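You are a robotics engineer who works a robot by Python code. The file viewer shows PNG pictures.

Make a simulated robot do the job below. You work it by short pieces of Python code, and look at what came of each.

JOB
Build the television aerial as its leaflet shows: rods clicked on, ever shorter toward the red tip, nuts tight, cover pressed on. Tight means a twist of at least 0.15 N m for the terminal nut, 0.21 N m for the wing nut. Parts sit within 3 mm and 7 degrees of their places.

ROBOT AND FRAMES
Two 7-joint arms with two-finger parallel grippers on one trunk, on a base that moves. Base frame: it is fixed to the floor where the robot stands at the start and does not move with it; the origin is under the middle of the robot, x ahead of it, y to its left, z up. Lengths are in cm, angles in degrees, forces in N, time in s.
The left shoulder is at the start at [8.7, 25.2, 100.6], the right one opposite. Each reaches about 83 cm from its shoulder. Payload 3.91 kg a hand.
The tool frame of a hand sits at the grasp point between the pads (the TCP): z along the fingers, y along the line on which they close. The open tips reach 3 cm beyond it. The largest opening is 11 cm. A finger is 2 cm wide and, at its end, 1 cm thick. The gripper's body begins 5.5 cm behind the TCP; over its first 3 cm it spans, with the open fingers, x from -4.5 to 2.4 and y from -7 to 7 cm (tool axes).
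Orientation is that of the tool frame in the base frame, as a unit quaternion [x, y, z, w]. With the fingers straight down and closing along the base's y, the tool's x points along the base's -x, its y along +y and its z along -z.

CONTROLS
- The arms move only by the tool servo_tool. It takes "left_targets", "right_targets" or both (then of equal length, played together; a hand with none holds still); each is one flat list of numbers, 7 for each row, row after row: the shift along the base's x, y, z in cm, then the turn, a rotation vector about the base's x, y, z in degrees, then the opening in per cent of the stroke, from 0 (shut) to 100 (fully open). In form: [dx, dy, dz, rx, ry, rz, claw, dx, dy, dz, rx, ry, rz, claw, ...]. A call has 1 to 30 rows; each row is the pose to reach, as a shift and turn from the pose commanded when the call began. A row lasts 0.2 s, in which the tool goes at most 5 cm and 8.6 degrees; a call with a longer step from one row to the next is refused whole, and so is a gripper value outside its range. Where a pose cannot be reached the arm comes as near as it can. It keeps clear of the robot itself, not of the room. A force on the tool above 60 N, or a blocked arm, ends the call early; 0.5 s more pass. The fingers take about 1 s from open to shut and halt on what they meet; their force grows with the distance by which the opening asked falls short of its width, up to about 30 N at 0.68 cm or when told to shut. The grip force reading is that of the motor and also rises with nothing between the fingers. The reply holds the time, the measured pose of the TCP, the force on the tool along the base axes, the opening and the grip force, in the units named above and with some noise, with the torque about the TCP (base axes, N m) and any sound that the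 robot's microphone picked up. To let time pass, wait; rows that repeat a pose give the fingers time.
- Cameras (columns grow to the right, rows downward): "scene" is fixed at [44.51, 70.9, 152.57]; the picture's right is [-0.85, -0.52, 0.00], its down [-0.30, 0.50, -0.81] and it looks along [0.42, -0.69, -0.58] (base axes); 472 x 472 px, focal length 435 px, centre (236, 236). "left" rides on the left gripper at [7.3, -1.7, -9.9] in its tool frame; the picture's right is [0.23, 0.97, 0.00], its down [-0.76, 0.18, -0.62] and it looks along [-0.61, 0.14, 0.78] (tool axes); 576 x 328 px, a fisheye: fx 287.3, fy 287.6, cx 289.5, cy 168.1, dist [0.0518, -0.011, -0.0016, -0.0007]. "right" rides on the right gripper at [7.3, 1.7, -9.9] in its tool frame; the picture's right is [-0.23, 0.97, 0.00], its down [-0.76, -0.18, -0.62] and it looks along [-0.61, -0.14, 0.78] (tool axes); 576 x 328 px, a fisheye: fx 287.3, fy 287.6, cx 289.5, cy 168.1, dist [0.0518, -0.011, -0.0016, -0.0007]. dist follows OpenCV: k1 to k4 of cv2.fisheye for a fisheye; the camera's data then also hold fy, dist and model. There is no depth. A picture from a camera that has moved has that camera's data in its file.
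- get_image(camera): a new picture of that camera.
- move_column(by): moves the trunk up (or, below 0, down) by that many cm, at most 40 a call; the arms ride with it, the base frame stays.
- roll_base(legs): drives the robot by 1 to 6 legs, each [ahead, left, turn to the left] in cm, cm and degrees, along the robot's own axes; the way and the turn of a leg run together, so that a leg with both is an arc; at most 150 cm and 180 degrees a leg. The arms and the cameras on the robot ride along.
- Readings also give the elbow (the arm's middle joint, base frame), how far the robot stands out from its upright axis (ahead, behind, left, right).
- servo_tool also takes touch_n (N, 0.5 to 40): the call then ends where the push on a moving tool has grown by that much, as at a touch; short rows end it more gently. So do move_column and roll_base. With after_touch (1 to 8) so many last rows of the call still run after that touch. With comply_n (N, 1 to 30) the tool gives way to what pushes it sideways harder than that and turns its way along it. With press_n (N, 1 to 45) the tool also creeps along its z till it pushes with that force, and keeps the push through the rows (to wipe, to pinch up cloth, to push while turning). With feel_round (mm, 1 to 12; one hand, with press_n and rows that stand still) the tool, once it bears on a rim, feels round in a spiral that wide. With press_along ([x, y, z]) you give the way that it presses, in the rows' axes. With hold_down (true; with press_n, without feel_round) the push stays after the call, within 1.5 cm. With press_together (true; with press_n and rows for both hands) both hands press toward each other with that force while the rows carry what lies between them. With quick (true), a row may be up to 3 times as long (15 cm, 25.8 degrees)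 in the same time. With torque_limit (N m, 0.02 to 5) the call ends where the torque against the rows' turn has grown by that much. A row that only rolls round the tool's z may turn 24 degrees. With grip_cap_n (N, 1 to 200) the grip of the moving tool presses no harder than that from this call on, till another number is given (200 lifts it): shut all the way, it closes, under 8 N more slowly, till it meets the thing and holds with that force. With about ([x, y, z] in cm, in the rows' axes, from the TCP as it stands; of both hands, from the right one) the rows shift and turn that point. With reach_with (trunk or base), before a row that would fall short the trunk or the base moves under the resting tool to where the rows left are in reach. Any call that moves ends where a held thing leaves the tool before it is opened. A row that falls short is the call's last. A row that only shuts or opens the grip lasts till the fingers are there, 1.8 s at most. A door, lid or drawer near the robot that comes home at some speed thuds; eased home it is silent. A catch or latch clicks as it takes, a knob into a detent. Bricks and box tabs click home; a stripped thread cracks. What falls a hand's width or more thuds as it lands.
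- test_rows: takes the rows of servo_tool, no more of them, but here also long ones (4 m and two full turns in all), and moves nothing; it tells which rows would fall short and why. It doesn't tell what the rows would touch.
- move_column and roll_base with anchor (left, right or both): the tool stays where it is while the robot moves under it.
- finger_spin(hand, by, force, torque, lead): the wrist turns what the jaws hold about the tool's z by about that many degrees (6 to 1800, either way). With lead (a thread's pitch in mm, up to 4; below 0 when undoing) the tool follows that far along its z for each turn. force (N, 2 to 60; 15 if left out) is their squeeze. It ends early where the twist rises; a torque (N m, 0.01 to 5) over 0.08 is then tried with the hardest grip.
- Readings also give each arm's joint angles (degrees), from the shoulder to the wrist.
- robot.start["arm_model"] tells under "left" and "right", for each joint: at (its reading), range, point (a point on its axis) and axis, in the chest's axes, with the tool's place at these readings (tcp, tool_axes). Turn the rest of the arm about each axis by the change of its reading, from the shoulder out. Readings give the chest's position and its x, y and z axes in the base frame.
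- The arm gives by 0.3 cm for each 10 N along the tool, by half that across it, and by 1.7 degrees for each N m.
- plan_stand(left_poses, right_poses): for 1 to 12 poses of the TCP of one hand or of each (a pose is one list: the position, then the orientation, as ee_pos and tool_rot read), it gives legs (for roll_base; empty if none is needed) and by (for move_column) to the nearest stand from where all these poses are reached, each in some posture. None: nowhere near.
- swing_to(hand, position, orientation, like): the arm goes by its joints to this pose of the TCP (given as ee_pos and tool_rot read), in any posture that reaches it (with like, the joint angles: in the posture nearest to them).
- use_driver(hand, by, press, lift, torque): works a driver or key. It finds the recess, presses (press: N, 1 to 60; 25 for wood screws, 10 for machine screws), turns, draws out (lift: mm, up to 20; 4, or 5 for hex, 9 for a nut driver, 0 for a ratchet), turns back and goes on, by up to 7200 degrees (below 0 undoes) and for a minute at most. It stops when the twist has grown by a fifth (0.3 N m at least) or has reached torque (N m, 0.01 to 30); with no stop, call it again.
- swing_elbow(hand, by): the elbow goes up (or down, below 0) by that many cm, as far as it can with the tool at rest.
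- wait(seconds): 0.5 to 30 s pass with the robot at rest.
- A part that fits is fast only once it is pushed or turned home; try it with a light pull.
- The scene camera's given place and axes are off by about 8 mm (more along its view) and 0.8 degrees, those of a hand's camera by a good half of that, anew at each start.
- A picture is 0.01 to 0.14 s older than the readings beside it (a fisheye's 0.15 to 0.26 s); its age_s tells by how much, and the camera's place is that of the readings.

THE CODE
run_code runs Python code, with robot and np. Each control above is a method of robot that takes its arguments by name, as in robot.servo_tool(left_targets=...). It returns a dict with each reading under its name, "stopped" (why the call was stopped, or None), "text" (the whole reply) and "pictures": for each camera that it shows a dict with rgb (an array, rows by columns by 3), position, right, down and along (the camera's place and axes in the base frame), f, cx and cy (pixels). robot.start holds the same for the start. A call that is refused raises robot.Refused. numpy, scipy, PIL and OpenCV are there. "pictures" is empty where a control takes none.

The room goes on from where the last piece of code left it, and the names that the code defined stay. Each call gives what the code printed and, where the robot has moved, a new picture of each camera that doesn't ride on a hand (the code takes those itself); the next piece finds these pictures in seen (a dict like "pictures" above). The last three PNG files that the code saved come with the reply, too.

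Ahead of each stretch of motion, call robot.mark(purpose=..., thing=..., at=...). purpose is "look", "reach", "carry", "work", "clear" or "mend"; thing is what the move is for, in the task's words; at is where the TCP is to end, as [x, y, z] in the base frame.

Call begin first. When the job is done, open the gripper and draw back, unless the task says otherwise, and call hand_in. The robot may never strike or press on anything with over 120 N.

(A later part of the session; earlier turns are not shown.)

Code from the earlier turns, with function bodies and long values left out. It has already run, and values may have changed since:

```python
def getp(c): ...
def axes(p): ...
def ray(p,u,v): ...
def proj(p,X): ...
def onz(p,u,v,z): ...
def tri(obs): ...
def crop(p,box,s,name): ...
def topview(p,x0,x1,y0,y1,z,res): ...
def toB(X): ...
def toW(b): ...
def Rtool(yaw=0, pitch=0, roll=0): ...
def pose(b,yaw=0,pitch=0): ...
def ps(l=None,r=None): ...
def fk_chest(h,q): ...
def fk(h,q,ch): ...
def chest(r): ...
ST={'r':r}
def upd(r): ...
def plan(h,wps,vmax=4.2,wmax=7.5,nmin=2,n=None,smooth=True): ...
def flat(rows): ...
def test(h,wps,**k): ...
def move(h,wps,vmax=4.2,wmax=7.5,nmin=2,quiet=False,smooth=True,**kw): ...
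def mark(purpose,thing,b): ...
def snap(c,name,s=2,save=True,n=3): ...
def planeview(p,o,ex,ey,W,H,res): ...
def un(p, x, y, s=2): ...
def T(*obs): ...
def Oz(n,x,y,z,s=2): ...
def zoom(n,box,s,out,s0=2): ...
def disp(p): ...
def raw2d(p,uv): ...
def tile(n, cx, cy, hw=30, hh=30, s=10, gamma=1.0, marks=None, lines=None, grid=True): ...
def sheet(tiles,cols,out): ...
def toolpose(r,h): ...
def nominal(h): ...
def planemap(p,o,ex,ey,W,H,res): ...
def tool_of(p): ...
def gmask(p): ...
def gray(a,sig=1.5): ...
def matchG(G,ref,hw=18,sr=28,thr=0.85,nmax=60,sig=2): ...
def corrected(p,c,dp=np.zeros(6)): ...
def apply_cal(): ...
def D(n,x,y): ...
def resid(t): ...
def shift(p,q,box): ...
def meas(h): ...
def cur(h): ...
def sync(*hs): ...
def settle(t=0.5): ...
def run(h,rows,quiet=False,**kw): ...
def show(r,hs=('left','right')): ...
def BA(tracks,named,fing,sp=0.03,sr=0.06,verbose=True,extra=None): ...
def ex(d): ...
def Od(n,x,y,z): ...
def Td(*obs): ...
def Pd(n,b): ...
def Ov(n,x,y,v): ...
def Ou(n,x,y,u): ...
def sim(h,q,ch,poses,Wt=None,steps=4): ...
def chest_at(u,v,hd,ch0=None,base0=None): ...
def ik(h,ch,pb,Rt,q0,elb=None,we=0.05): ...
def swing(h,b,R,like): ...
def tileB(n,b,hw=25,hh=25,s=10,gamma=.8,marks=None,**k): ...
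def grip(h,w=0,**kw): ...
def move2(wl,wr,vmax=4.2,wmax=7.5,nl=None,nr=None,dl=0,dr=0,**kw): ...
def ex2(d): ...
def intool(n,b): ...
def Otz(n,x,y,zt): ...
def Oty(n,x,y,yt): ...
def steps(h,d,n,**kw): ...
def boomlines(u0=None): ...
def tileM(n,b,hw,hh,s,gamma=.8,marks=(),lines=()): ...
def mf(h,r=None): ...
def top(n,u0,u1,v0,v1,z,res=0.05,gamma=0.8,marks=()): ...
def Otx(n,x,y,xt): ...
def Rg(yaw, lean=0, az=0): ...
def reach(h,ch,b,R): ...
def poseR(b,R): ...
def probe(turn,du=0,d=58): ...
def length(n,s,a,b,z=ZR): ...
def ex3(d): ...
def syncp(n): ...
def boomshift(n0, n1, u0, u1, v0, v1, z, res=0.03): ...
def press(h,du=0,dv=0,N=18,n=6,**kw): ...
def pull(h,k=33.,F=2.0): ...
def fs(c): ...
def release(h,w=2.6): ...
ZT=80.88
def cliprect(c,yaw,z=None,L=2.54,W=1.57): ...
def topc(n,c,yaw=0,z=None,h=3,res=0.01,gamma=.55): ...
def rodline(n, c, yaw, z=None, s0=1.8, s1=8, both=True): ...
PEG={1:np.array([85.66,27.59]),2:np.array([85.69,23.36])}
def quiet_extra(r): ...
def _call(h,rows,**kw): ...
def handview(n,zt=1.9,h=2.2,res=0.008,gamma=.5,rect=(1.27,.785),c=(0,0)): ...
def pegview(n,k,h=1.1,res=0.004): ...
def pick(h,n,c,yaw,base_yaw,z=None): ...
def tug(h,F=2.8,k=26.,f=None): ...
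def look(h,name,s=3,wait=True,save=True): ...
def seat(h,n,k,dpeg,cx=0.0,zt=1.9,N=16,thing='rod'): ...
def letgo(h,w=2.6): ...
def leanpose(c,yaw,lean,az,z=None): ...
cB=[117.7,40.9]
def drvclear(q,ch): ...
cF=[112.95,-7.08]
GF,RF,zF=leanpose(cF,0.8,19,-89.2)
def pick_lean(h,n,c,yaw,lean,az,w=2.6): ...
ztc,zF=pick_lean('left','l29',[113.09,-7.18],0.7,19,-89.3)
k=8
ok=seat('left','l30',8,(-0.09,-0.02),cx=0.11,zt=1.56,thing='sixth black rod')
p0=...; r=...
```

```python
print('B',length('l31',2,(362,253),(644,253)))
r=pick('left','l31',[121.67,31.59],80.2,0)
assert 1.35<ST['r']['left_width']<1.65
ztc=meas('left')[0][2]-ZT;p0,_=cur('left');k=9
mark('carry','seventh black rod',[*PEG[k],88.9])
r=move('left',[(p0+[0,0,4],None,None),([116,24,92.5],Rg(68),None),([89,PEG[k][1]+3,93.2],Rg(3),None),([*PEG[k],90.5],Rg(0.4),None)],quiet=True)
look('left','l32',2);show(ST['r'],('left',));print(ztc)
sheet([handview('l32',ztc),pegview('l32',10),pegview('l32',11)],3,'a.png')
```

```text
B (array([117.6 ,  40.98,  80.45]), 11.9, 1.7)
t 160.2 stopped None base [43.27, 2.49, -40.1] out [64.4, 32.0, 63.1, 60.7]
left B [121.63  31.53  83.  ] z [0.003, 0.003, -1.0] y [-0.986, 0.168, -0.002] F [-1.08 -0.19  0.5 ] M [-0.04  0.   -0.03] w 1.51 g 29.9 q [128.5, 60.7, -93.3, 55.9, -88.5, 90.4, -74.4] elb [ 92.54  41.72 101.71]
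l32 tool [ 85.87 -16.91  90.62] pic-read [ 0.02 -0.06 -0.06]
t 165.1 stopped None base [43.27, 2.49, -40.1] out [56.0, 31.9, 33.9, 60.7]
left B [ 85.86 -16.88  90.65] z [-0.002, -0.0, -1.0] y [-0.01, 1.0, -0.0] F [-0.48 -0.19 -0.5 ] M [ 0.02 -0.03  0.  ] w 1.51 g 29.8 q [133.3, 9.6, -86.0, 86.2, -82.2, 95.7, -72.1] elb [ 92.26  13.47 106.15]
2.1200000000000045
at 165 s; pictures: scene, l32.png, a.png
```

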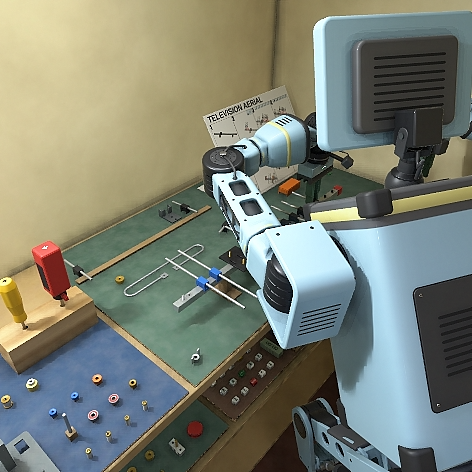

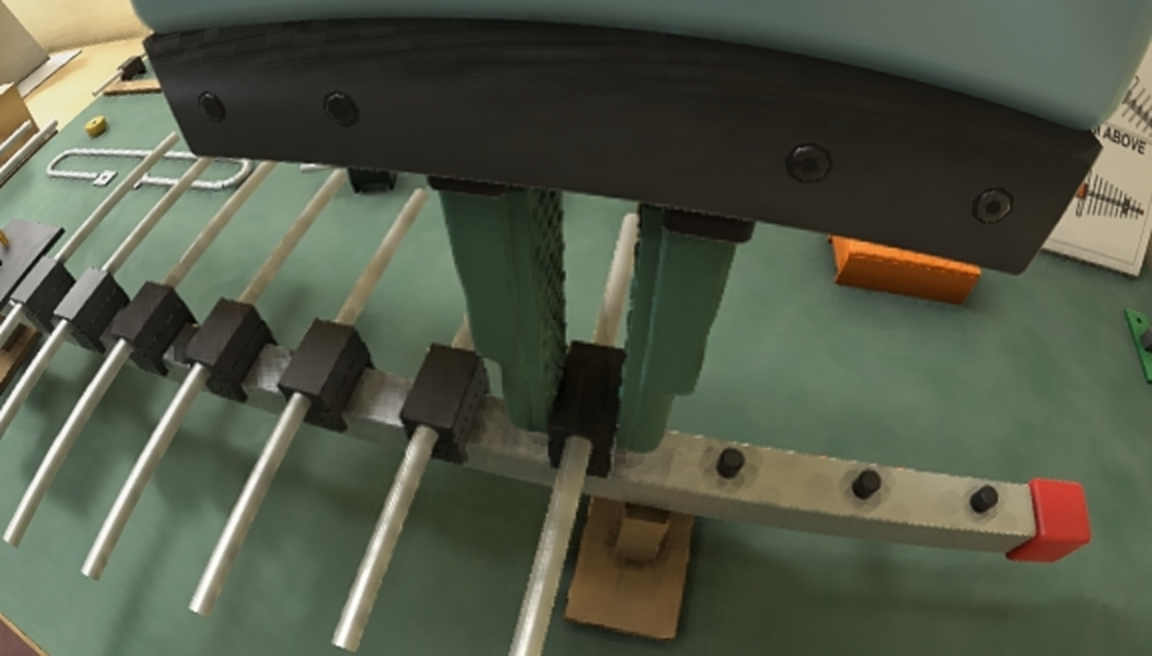

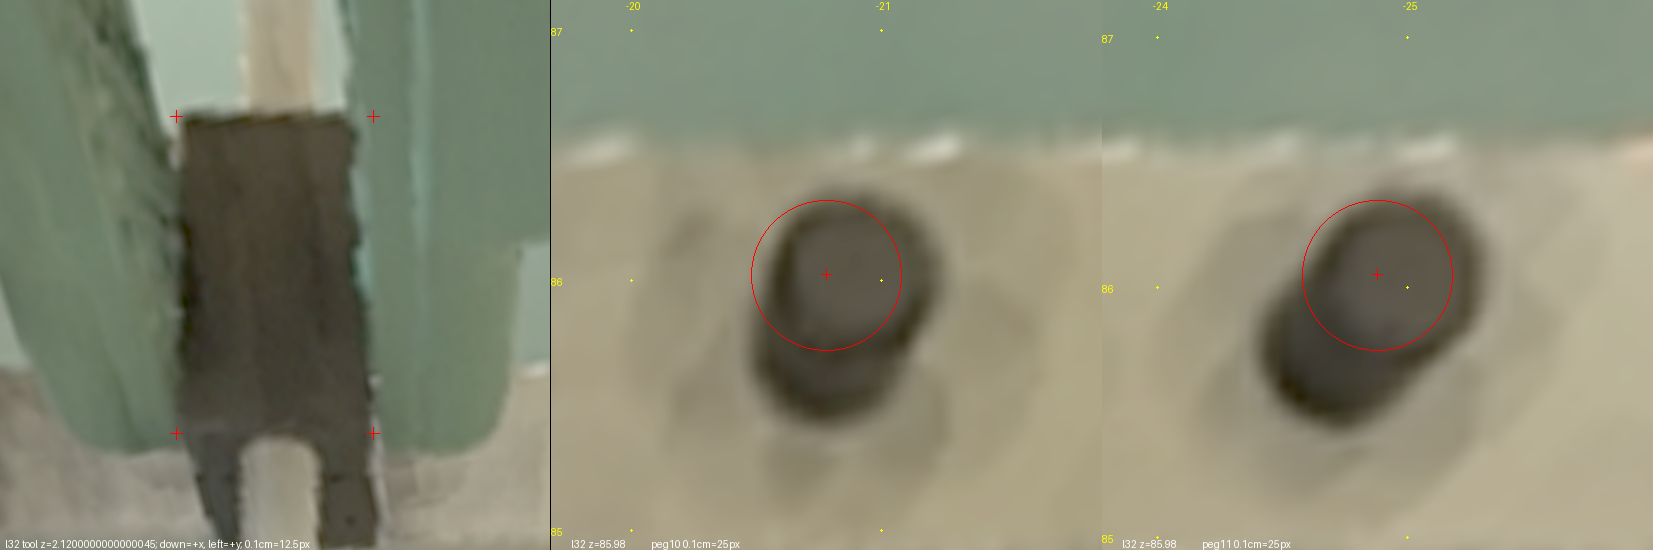

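```python
ok=seat('left','l32',9,(-0.04,-0.12),cx=-0.02,zt=2.1,thing='seventh black rod')
if ok:
    mark('clear','seventh black rod',[*PEG[9],93]);p0=letgo('left')
    cB=[117.6,40.95];GB,RB,zB=leanpose(cB,1.8,20,91.8);mark('reach','eighth black rod',GB)
    w=[(p0+[0,0,3.8],None,None),([92,-10,94],Rg(1),None),([114,31,92],Rg(1.8,17,91.8),None),(GB-5.5*zB,RB,2.8)]
    ch=chest(ST['r'])
    for o_ in sim('left',ST['r']['left_joint angles'],ch,[(a,b or Rg(0)) for a,b,c in w]+[(GB,RB)]): print(*o_,drvclear(o_[0],ch))
    r=move('left',w,quiet=True)
    look('left','l33',2);show(ST['r'],('left',));sheet([topc('l33',cB,1.8)],1,'a.png');print(rodline('l33',cB,1.8,s1=5.5))
    print([drvclear(o_[0],ch) for o_ in sim('left',ST['r']['left_joint angles'],ch,[(GB-5.5*zB,RB),(GB,RB)])])
```

```text
corr [ 0.07  0.11 -0.64]
>> ['the left tool went since the first touch: [-0.03, 0.02, -0.07]', 'heard: snap', 'stopped in row 4 (left hand): it sank and bears again, or is held from two sides; the commanded pose is now the measured one']
t 168.0 stopped stopped in row 4 (left hand): it sank and bears again, or is held from two sides; the commanded pose is now the measured one base [43.26, 2.49, -40.1] out [56.1, 31.9, 34.0, 60.7]
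left B [ 85.98 -16.68  89.18] z [-0.002, 0.002, -1.0] y [-0.01, 1.0, 0.002] F [-2.1   1.56 -0.6 ] M [0.04 0.02 0.  ] w 1.51 g 30.8 q [131.9, 9.9, -86.8, 86.9, -83.5, 94.7, -71.9] elb [ 92.55  13.23 105.22]
clip top 87.08000000000001 meanF [0.28 0.08 5.57] OK
[135.16   9.49 -84.5   85.06 -80.67  97.89 -73.27] [ 91.88  13.24 107.28] 0.0 [13.2 13.3] 38.6
[135.43  22.19 -83.78  90.77 -80.19  99.87 -79.01] [ 94.31  20.23 107.23] 0.0 [14.4 20.2] 31.3
[ 137.54   65.87  -91.94   80.56  -99.    112.16 -136.75] [ 90.67  44.67 104.61] 0.0 [21.4 44.7] 11.7
[ 134.03   67.63  -95.24   69.67 -104.96  104.78 -149.01] [ 90.32  45.44 103.32] 0.0 [44.9 45.5] 9.5
[ 128.8    69.71  -96.87   69.84 -104.67   97.74 -148.91] [ 89.76  46.39 101.76] 0.0 [45.9 46.4] 8.1
l33 tool [117.58  38.29  87.53] pic-read [ 0.09 -0.03 -0.01]
t 173.9 stopped None base [43.27, 2.49, -40.1] out [58.8, 31.9, 66.4, 60.7]
left B [117.53  38.3   87.53] z [-0.011, 0.336, -0.942] y [-0.028, 0.942, 0.336] F [-0.03 -0.41 -0.1 ] M [0.01 0.01 0.01] w 2.83 g 0.0 q [140.2, 67.6, -104.0, 70.1, -101.2, 102.5, -148.3] elb [ 90.39  45.6  104.42]
(np.float64(-0.08), np.float64(1.77), 12, (np.float64(-5.299999999999997), np.float64(2.799999999999999)))
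[np.float64(9.8), np.float64(8.3)]
at 174 s; pictures: scene, l33.png, a.png
```

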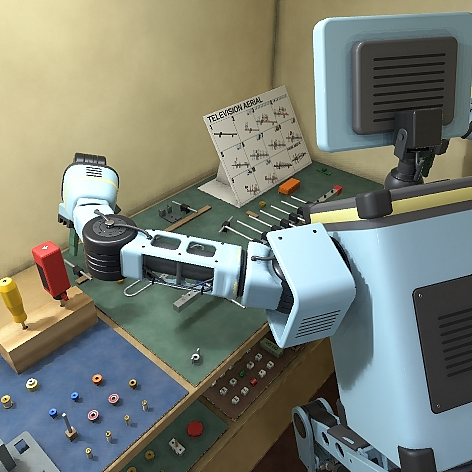

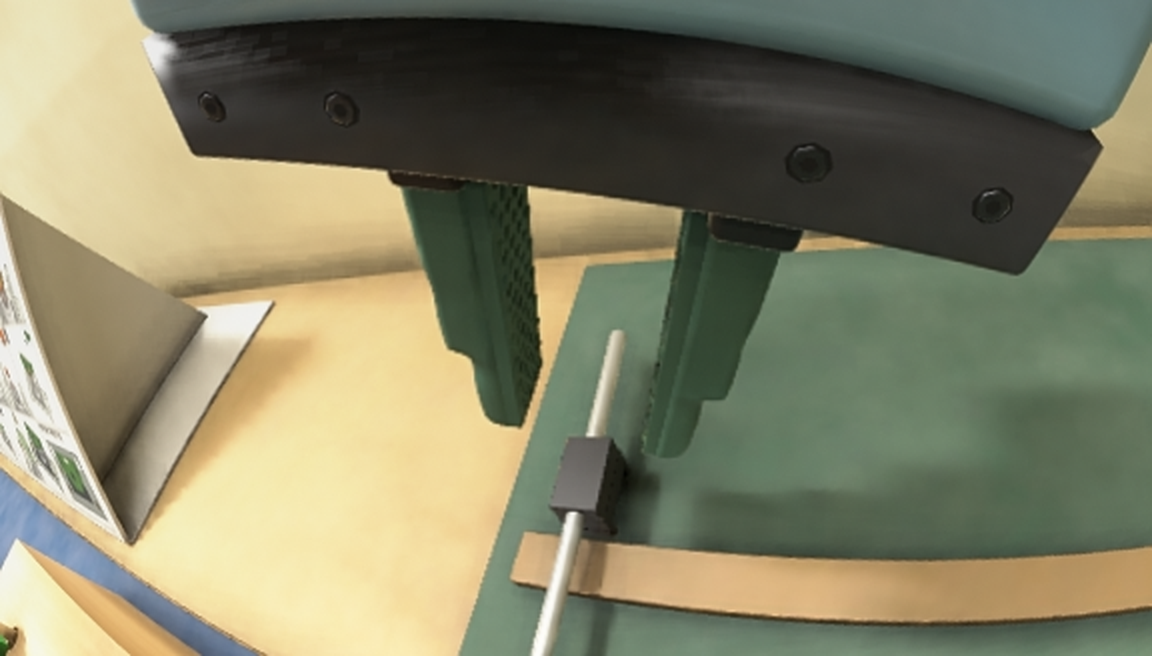

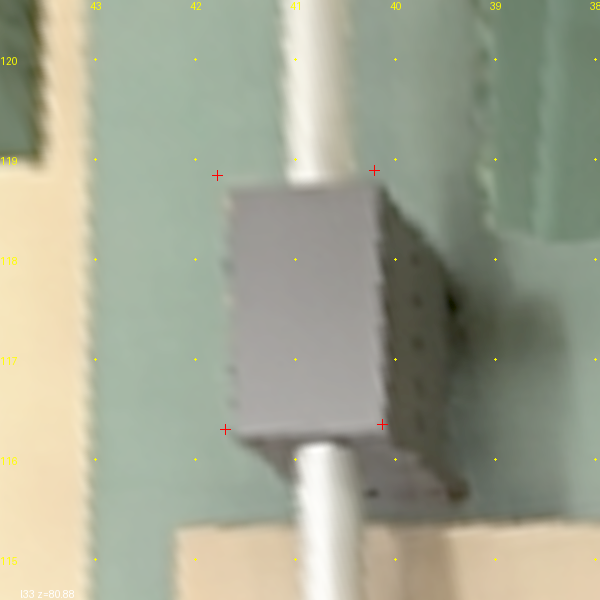

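```python
ztc,zB=pick_lean('left','l33',[117.5,40.87],1.8,19,91.8)
assert 1.35<ST['r']['left_width']<1.65
p0,_=cur('left');k=10
mark('carry','eighth black rod',[*PEG[k],88.9])
r=move('left',[(p0-4*zB,None,None),([113,29,92.5],Rg(1.5,15,91.8),None),([89,PEG[k][1]+4,93.2],Rg(0.4),None),([*PEG[k],90.4],None,None)],quiet=True)
look('left','l34',2);show(ST['r'],('left',));print(ztc)
sheet([handview('l34',ztc),pegview('l34',11),pegview('l34',12)],3,'a.png')
```

```text
F before [ 0.41 -0.03  0.2 ]
t 175.8 stopped None base [43.27, 2.49, -40.1] out [57.8, 32.0, 67.8, 60.7]
left B [117.55  39.83  82.61] z [-0.007, 0.328, -0.945] y [-0.033, 0.944, 0.328] F [-0.39 -0.68  3.6 ] M [-0.02  0.03  0.01] w 1.52 g 30.3 q [134.6, 69.8, -104.5, 70.6, -101.4, 95.8, -148.0] elb [ 89.97  46.57 102.5 ]
l34 tool [ 86.03 -21.08  90.34] pic-read [-0.03  0.08 -0.05]
t 181.2 stopped None base [43.27, 2.49, -40.1] out [58.3, 31.9, 31.1, 60.7]
left B [ 86.04 -21.12  90.36] z [0.003, 0.006, -1.0] y [-0.01, 1.0, 0.006] F [-0.87 -0.25 -0.6 ] M [-0.01 -0.    0.02] w 1.51 g 29.8 q [136.7, 1.7, -91.6, 73.9, -78.8, 92.4, -77.2] elb [ 89.59   9.31 107.72]
1.6878737386976685
at 181 s; pictures: scene, l34.png, a.png
```

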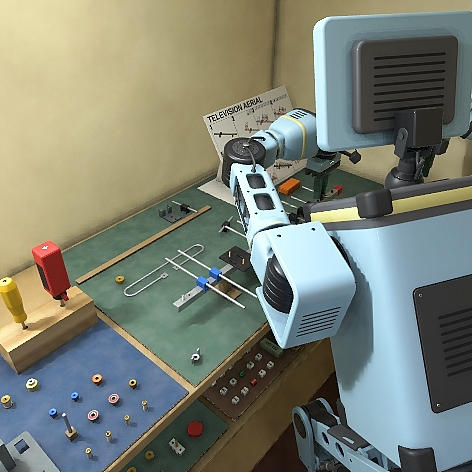

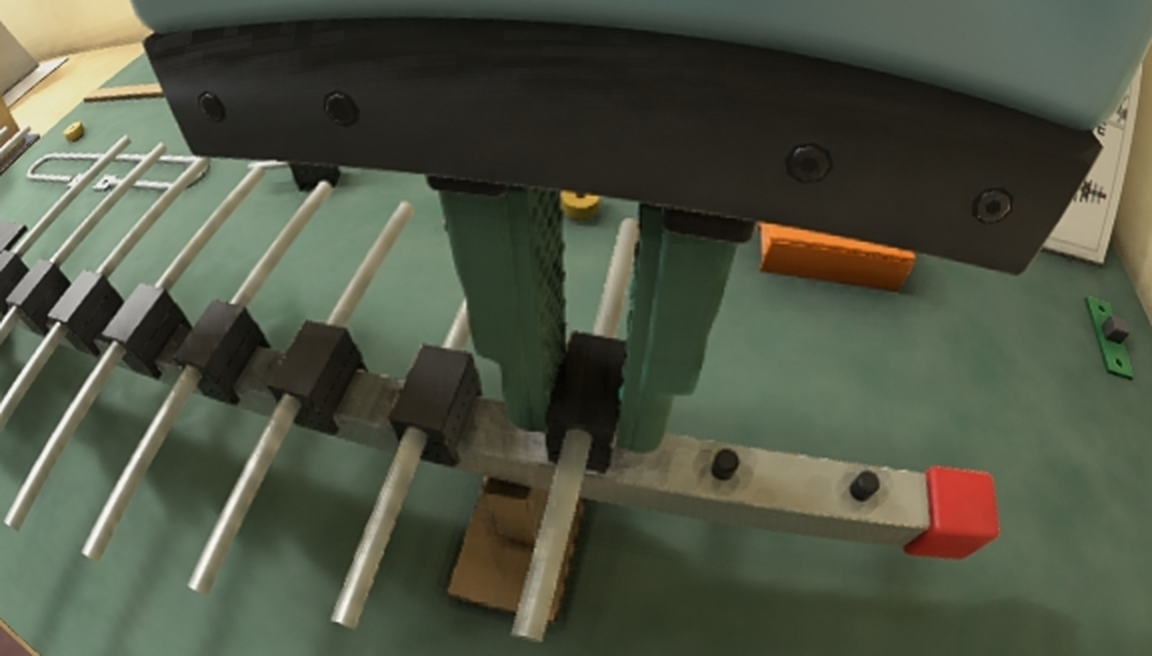

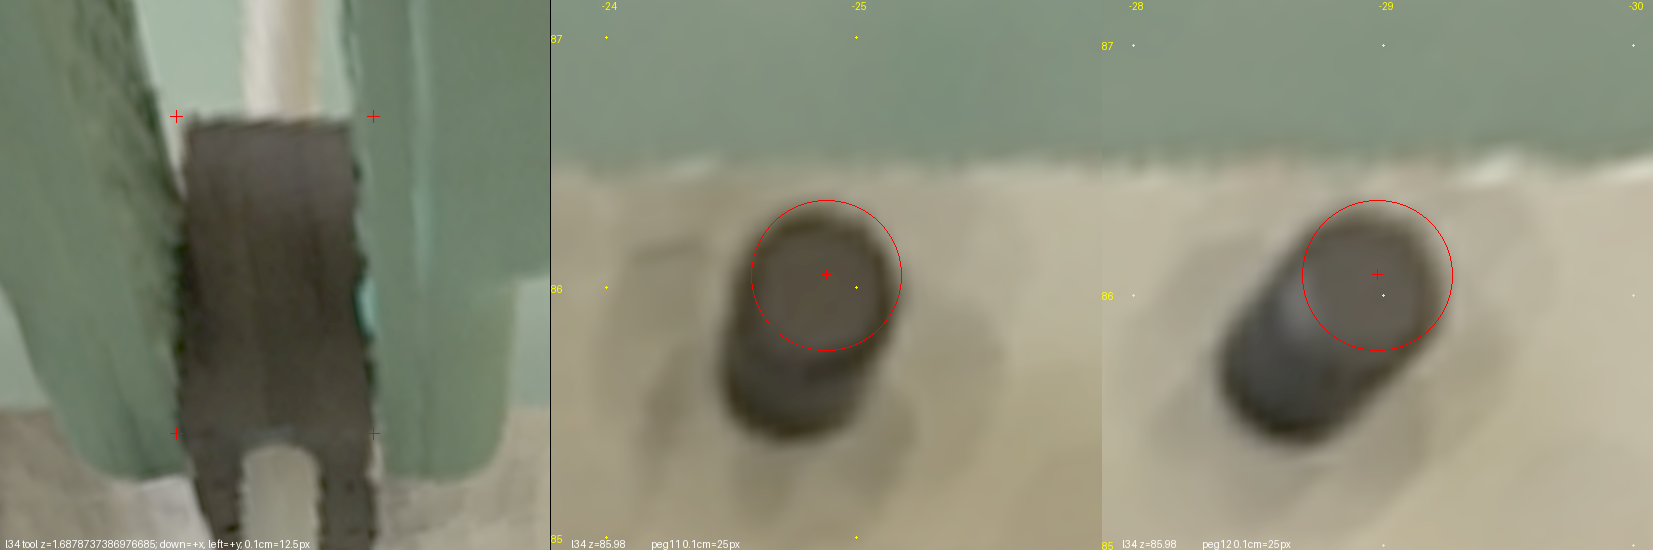

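```python
ok=seat('left','l34',10,(-0.11,0.02),cx=0.02,zt=1.69,thing='eighth black rod')
if ok:
    mark('clear','eighth black rod',[*PEG[10],93]);p0=letgo('left')
    cE=[119.5,1.9];mark('reach','ninth black rod',[*cE,82.76])
    w=[(p0+[0,0,3.8],None,None),([91,-16,93.5],Rg(1),None),([115,0,91],Rg(4),None),([*cE,87.5],Rg(4.6),None)]
    test('left',w);r=move('left',w,quiet=True)
    look('left','l35',3);show(ST['r'],('left',));sheet([topc('l35',cE,4.6)],1,'a.png');print(rodline('l35',cE,4.6,s1=5))
```

```text
corr [-0.11  0.3  -0.77]
>> ['the left tool went since the first touch: [0.01, -0.19, -0.69]', 'heard: snap', 'stopped in row 4 (left hand): it sank and bears again, or is held from two sides; the commanded pose is now the measured one']
t 186.3 stopped stopped in row 4 (left hand): it sank and bears again, or is held from two sides; the commanded pose is now the measured one base [43.27, 2.49, -40.1] out [58.1, 31.9, 31.4, 60.7]
left B [ 85.93 -20.73  88.71] z [0.004, -0.004, -1.0] y [-0.01, 1.0, -0.004] F [-0.13  1.91  0.5 ] M [ 0.01  0.05 -0.02] w 1.51 g 30.4 q [135.0, 2.8, -92.2, 76.1, -80.3, 90.6, -76.2] elb [ 90.1    9.91 106.69]
clip top 87.02 meanF [0.24 0.2  7.32] OK
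14 every row is in reach
l35 tool [119.55   1.84  87.36] pic-read [-0.05  0.03  0.  ]
t 190.7 stopped None base [43.27, 2.49, -40.1] out [76.2, 31.9, 40.8, 60.7]
left B [119.58   1.82  87.36] z [-0.001, -0.004, -1.0] y [-0.08, 0.997, -0.004] F [ 0.02 -0.1  -0.1 ] M [0.02 0.03 0.04] w 2.61 g 0.1 q [130.7, 22.1, -92.8, 33.6, -86.4, 93.8, -133.9] elb [ 94.92  19.97 104.09]
(np.float64(-0.25), np.float64(-1.35), 8, (np.float64(-3.5499999999999985), np.float64(-1.8)))
at 191 s; pictures: scene, l35.png, a.png
```

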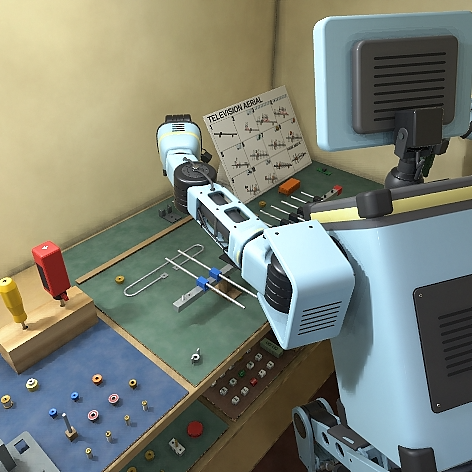

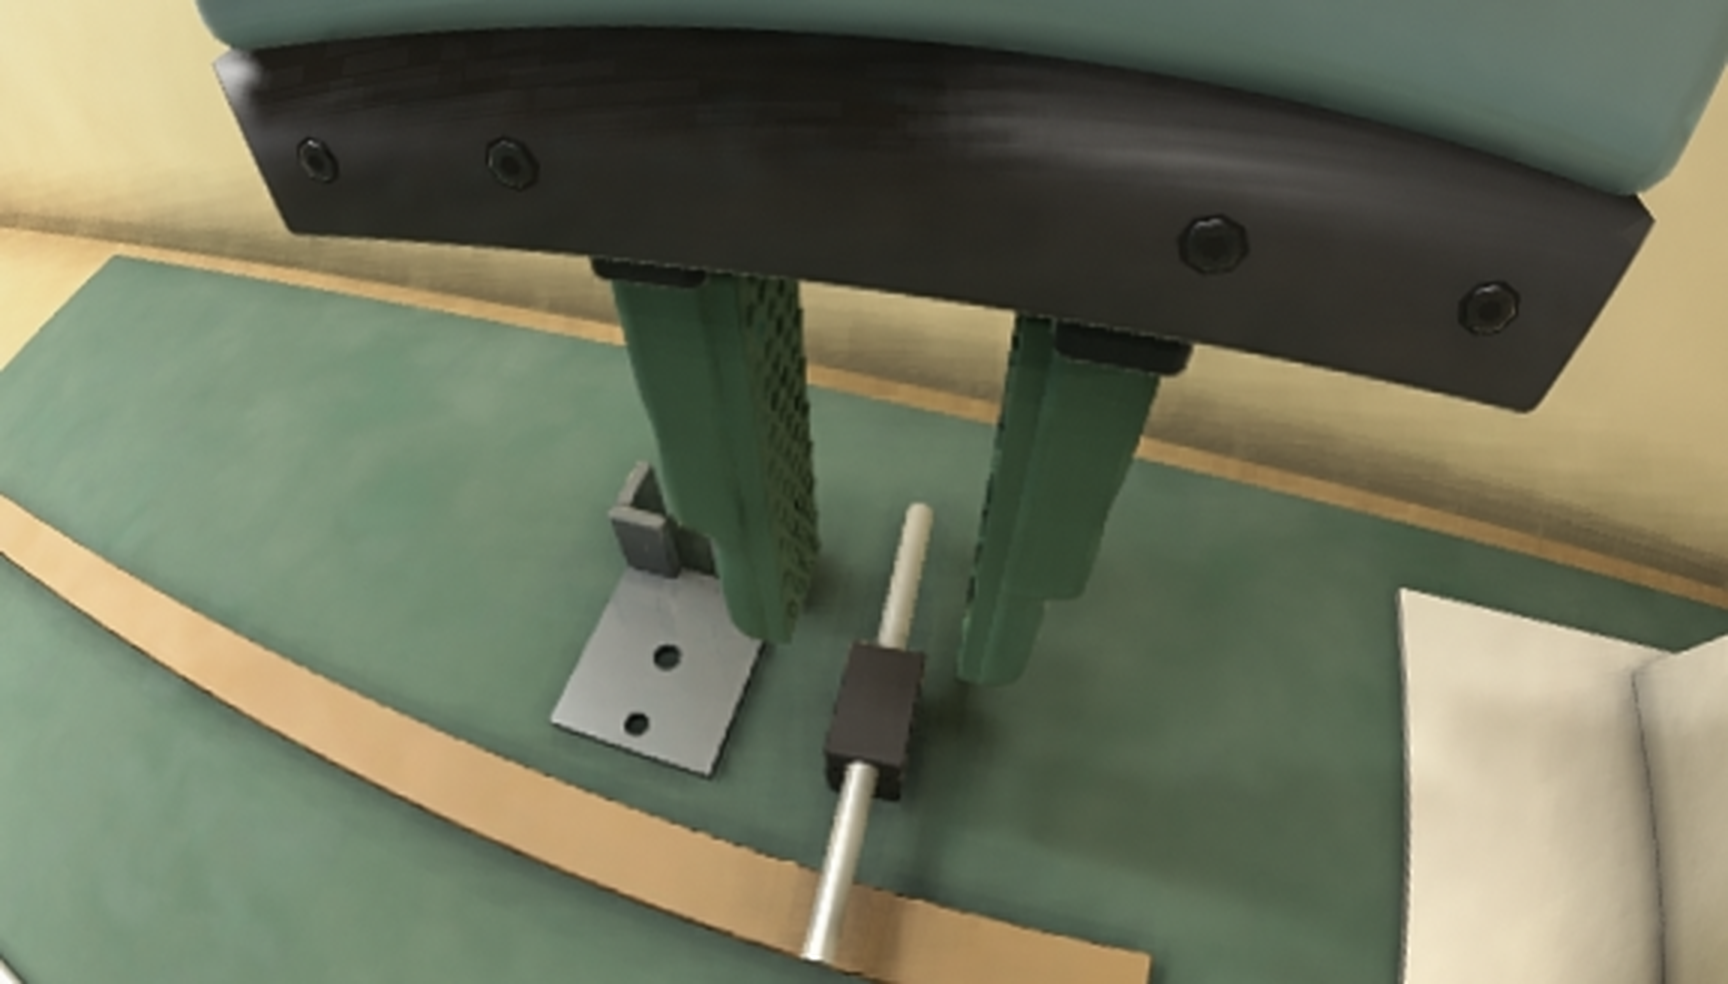

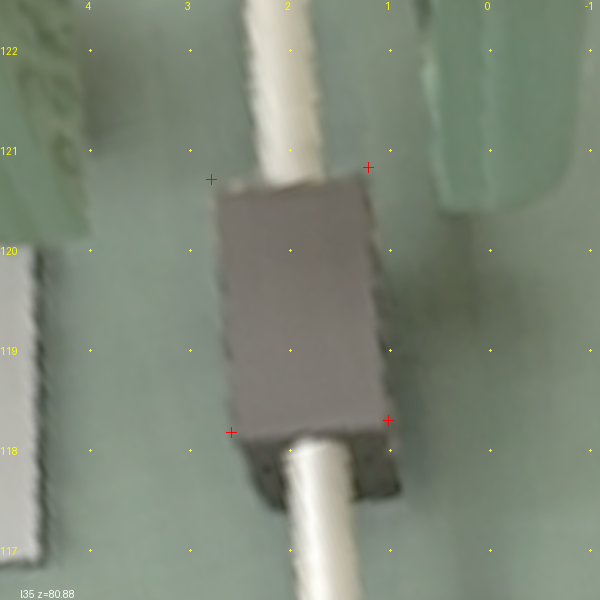

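```python
r=pick('left','l35',[119.42,1.88],4.6,0)
assert 1.35<ST['r']['left_width']<1.65
ztc=meas('left')[0][2]-ZT;p0,_=cur('left');k=11
mark('carry','ninth black rod',[*PEG[k],88.9])
r=move('left',[(p0+[0,0,4],None,None),([113,-1,92],Rg(3),None),([89,PEG[k][1]+2,93],Rg(0.4),None),([*PEG[k],90.5],None,None)],quiet=True)
look('left','l36',2);show(ST['r'],('left',));print(ztc)
sheet([handview('l36',ztc),pegview('l36',12)],3,'a.png')
```

```text
t 192.4 stopped None base [43.27, 2.49, -40.1] out [76.0, 31.9, 41.8, 60.7]
left B [119.48   1.81  82.7 ] z [0.003, 0.004, -1.0] y [-0.08, 0.997, 0.004] F [ 0.35  0.87 -0.5 ] M [0.01 0.03 0.  ] w 1.54 g 29.3 q [126.7, 23.7, -93.2, 37.4, -87.4, 89.5, -131.8] elb [ 95.21  20.52 101.68]
l36 tool [ 86.06 -25.01  90.61] pic-read [-0.15  0.07 -0.04]
t 196.4 stopped None base [43.27, 2.49, -40.1] out [60.3, 32.0, 31.3, 60.7]
left B [ 86.14 -25.04  90.63] z [-0.0, 0.004, -1.0] y [-0.004, 1.0, 0.004] F [ 0.68 -0.39 -0.3 ] M [0.02 0.02 0.01] w 1.54 g 29.9 q [136.4, -6.2, -91.0, 60.6, -79.2, 93.8, -82.8] elb [ 87.08   5.65 107.19]
1.8200000000000074
at 196 s; pictures: scene, l36.png, a.png
```

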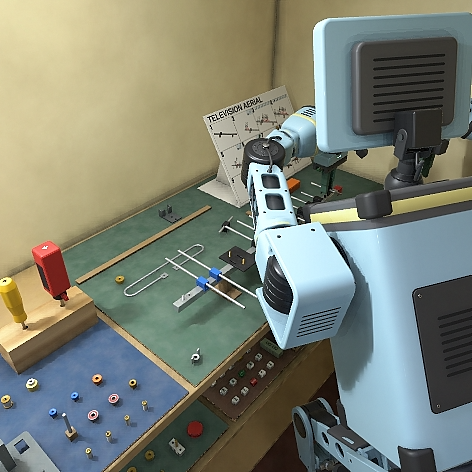

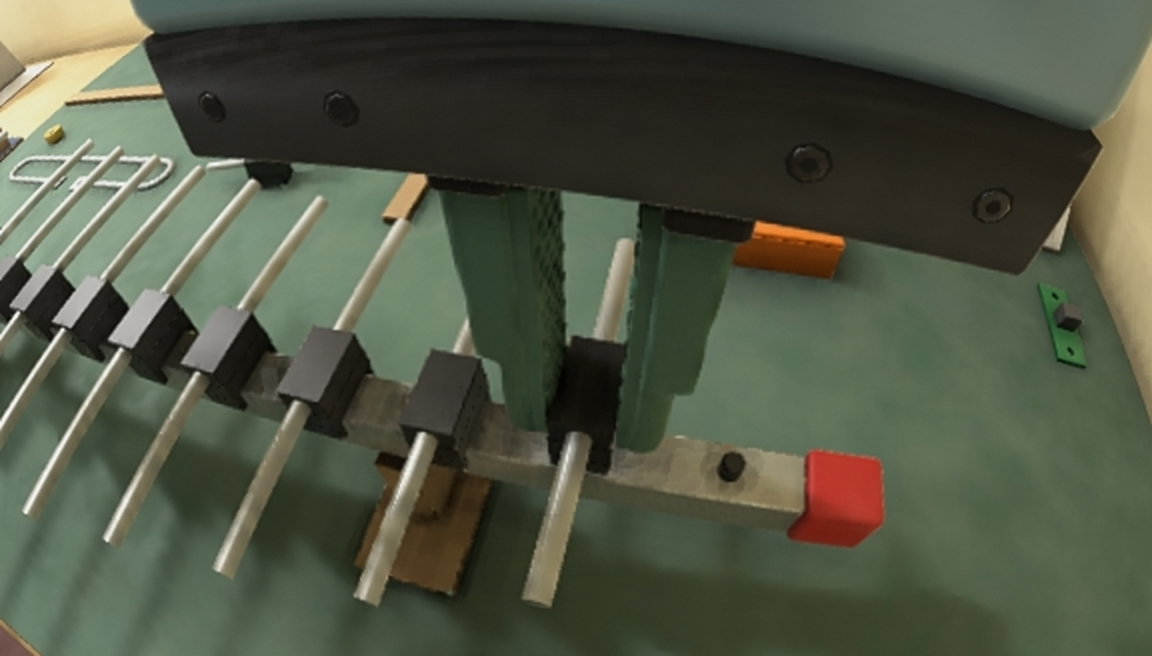

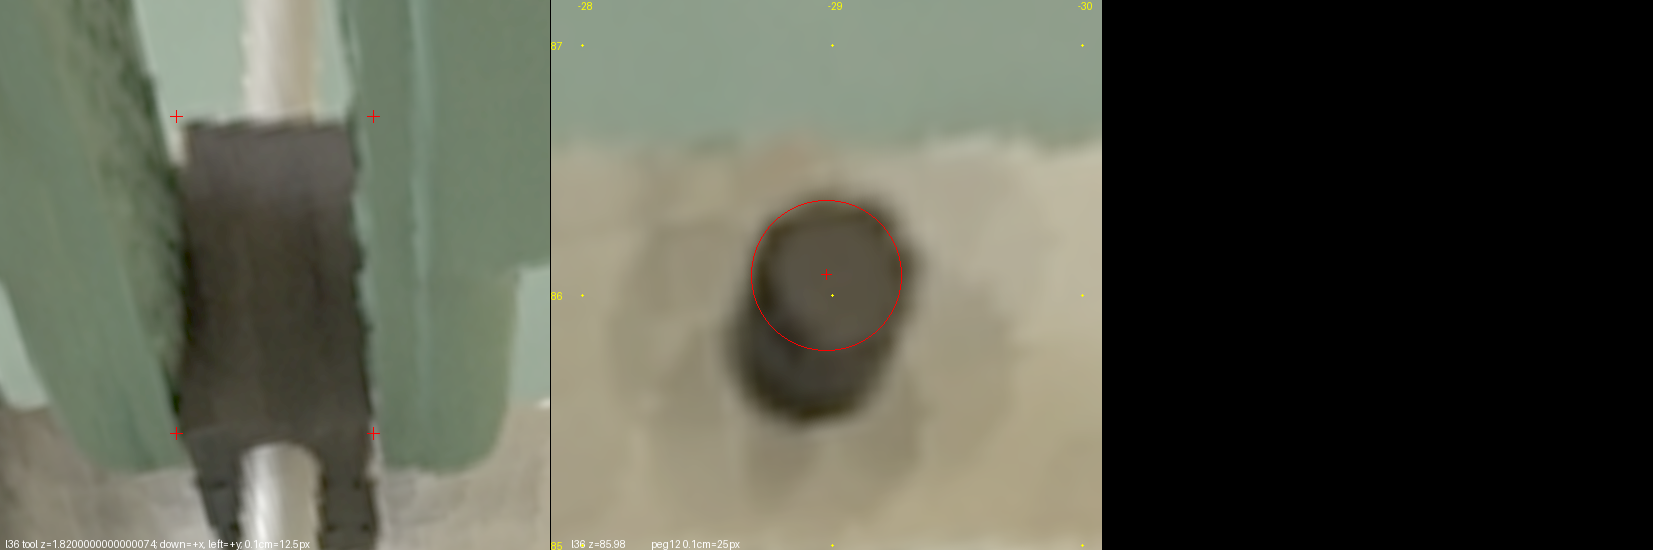

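```python
ok=seat('left','l36',11,(-0.03,-0.04),cx=0.02,zt=1.82,thing='ninth black rod')
if ok:
    mark('clear','ninth black rod',[*PEG[11],93]);p0=letgo('left')
    cG=[103.2,0.62];mark('reach','shortest black rod',[*cG,82.76])
    w=[(p0+[0,0,3.8],None,None),([89,-20,93.5],Rg(15),None),([102,-1.5,91.5],Rg(95),None),([*cG,87.5],Rg(107.5),None)]
    test('left',w);r=move('left',w,quiet=True)
    look('left','l37',3);show(ST['r'],('left',));sheet([topc('l37',cG,107.5)],1,'a.png')
```

```text
corr [-0.02  0.07 -0.91]
>> ['the left tool went since the first touch: [-0.13, -0.09, -0.69]', 'heard: snap', 'stopped in row 4 (left hand): it sank and bears again, or is held from two sides; the commanded pose is now the measured one']
t 202.0 stopped stopped in row 4 (left hand): it sank and bears again, or is held from two sides; the commanded pose is now the measured one base [43.26, 2.49, -40.1] out [60.2, 32.0, 31.3, 60.7]
left B [ 85.99 -25.05  88.76] z [0.005, 0.007, -1.0] y [-0.006, 1.0, 0.006] F [-1.58  2.06  2.1 ] M [ 0.    0.04 -0.01] w 1.54 g 29.7 q [134.8, -5.9, -91.8, 61.8, -80.5, 92.4, -82.0] elb [ 87.14   5.71 106.08]
clip top 86.94000000000001 meanF [0.75 0.36 7.67] OK
19 every row is in reach
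l37 tool [103.19   0.47  87.5 ] pic-read [-0.04 -0.17 -0.02]
t 207.2 stopped None base [43.27, 2.49, -40.1] out [66.6, 32.0, 51.4, 60.7]
left B [103.21   0.56  87.51] z [-0.002, 0.001, -1.0] y [-0.955, -0.296, 0.001] F [ 0.8  -1.08  0.1 ] M [ 0.01 -0.02  0.  ] w 2.62 g 0.1 q [139.3, 39.5, -100.5, 90.7, -79.2, 88.4, 7.4] elb [ 95.04  30.68 106.92]
at 207 s; pictures: scene, l37.png, a.png
```

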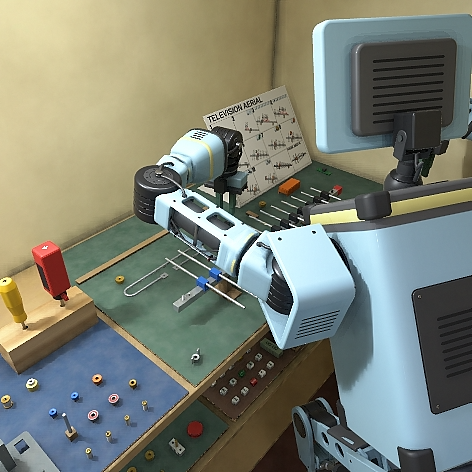

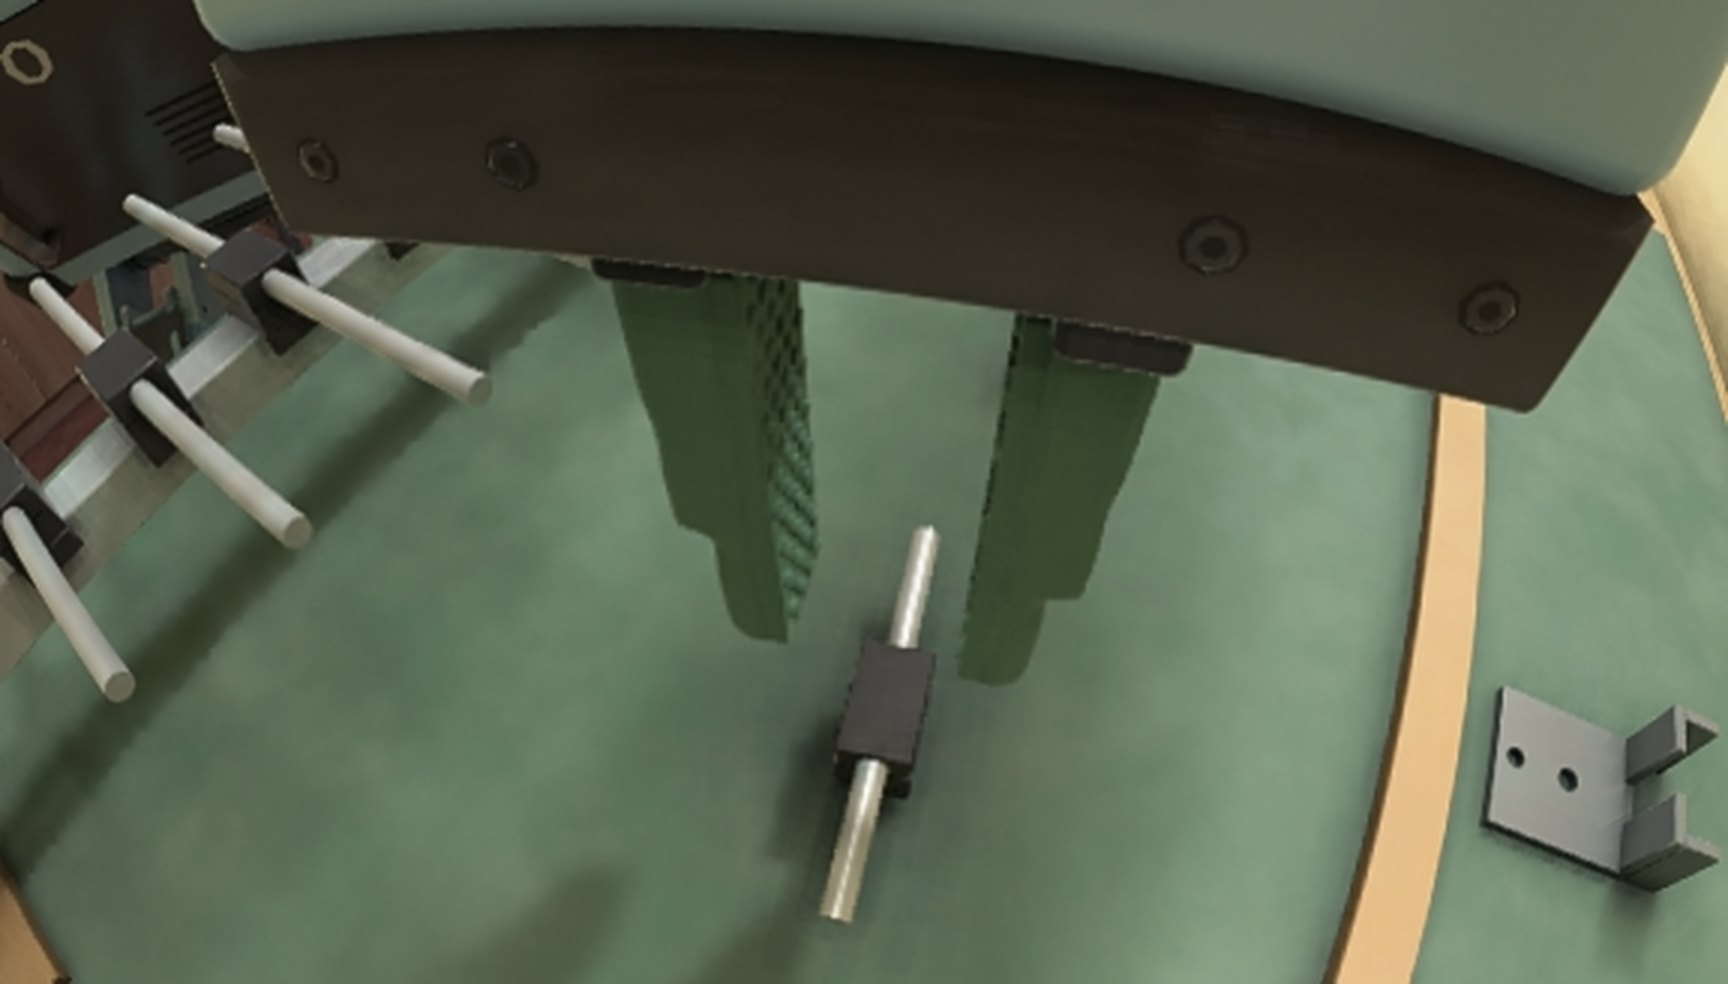

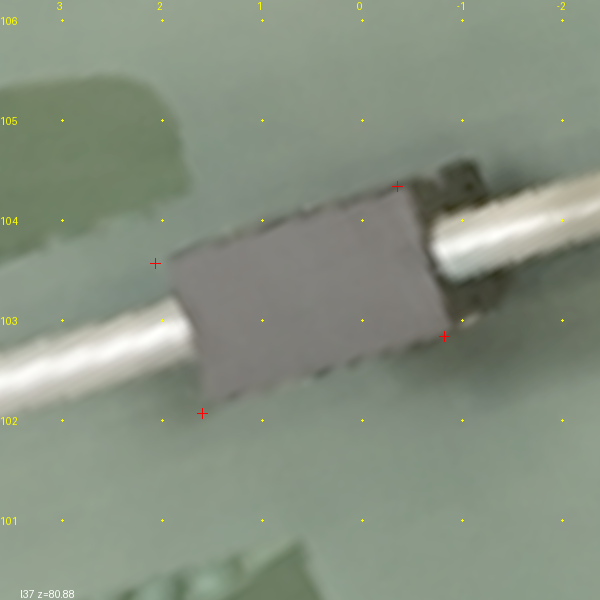

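```python
r=pick('left','l37',[103.28,0.52],107.5,0)
assert 1.35<ST['r']['left_width']<1.65
ztc=meas('left')[0][2]-ZT;p0,_=cur('left');k=12
mark('carry','shortest black rod',[*PEG[k],88.9])
r=move('left',[(p0+[0,0,5],None,None),([101.5,-4,92.8],Rg(90),None),([88,PEG[k][1]+2,93.2],Rg(6),None),([*PEG[k],90.5],Rg(0.4),None)],quiet=True)
look('left','l38',2);show(ST['r'],('left',));print(ztc)
sheet([handview('l38',ztc),topc('l38',PEG[11],0.4,z=86.95,h=2.2,res=.008),topc('l36',PEG[10],0.4,z=86.95,h=2.2,res=.008),top('l38',84,88,-34.5,-30,85.45,0.008,marks=[[86,-32]]),top('l36',84,88,-34.5,-30,85.45,0.008,marks=[[86,-32]])],3,'a.png')
print(boomshift('l36','l38',84.2,88,-34.3,-30.6,85.45))
```

```text
t 209.0 stopped None base [43.27, 2.49, -40.1] out [66.6, 32.0, 51.7, 60.7]
left B [103.35   0.72  82.69] z [0.001, -0.005, -1.0] y [-0.953, -0.304, 0.0] F [-0.31  0.05  0.  ] M [ 0.04 -0.03  0.01] w 1.5 g 29.9 q [134.9, 40.1, -101.8, 91.9, -83.0, 83.9, 8.5] elb [ 95.27  30.57 104.46]
>> ["left hand out of reach, approached as far as the arm can: row 18 (row 18: the arm would meet the robot's body; short by 1.8 cm and 4.0 degrees)"]
l38 tool [ 88.3  -26.49  93.21] pic-read [ 0.07  0.05 -0.2 ]
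t 213.6 stopped None base [43.27, 2.49, -40.1] out [63.4, 31.9, 31.6, 60.7]
left B [ 88.27 -26.52  93.31] z [-0.001, -0.004, -1.0] y [-0.13, 0.991, -0.004] F [-0.2  -0.03 -0.2 ] M [0.01 0.   0.03] w 1.5 g 30.3 q [137.3, -10.3, -88.7, 48.2, -80.4, 97.1, -83.1] elb [ 85.16   3.96 107.83]
1.8100000000000023
(array([-0.01,  0.  ], dtype=float32), 0.577)
at 214 s; pictures: scene, l38.png, a.png
```

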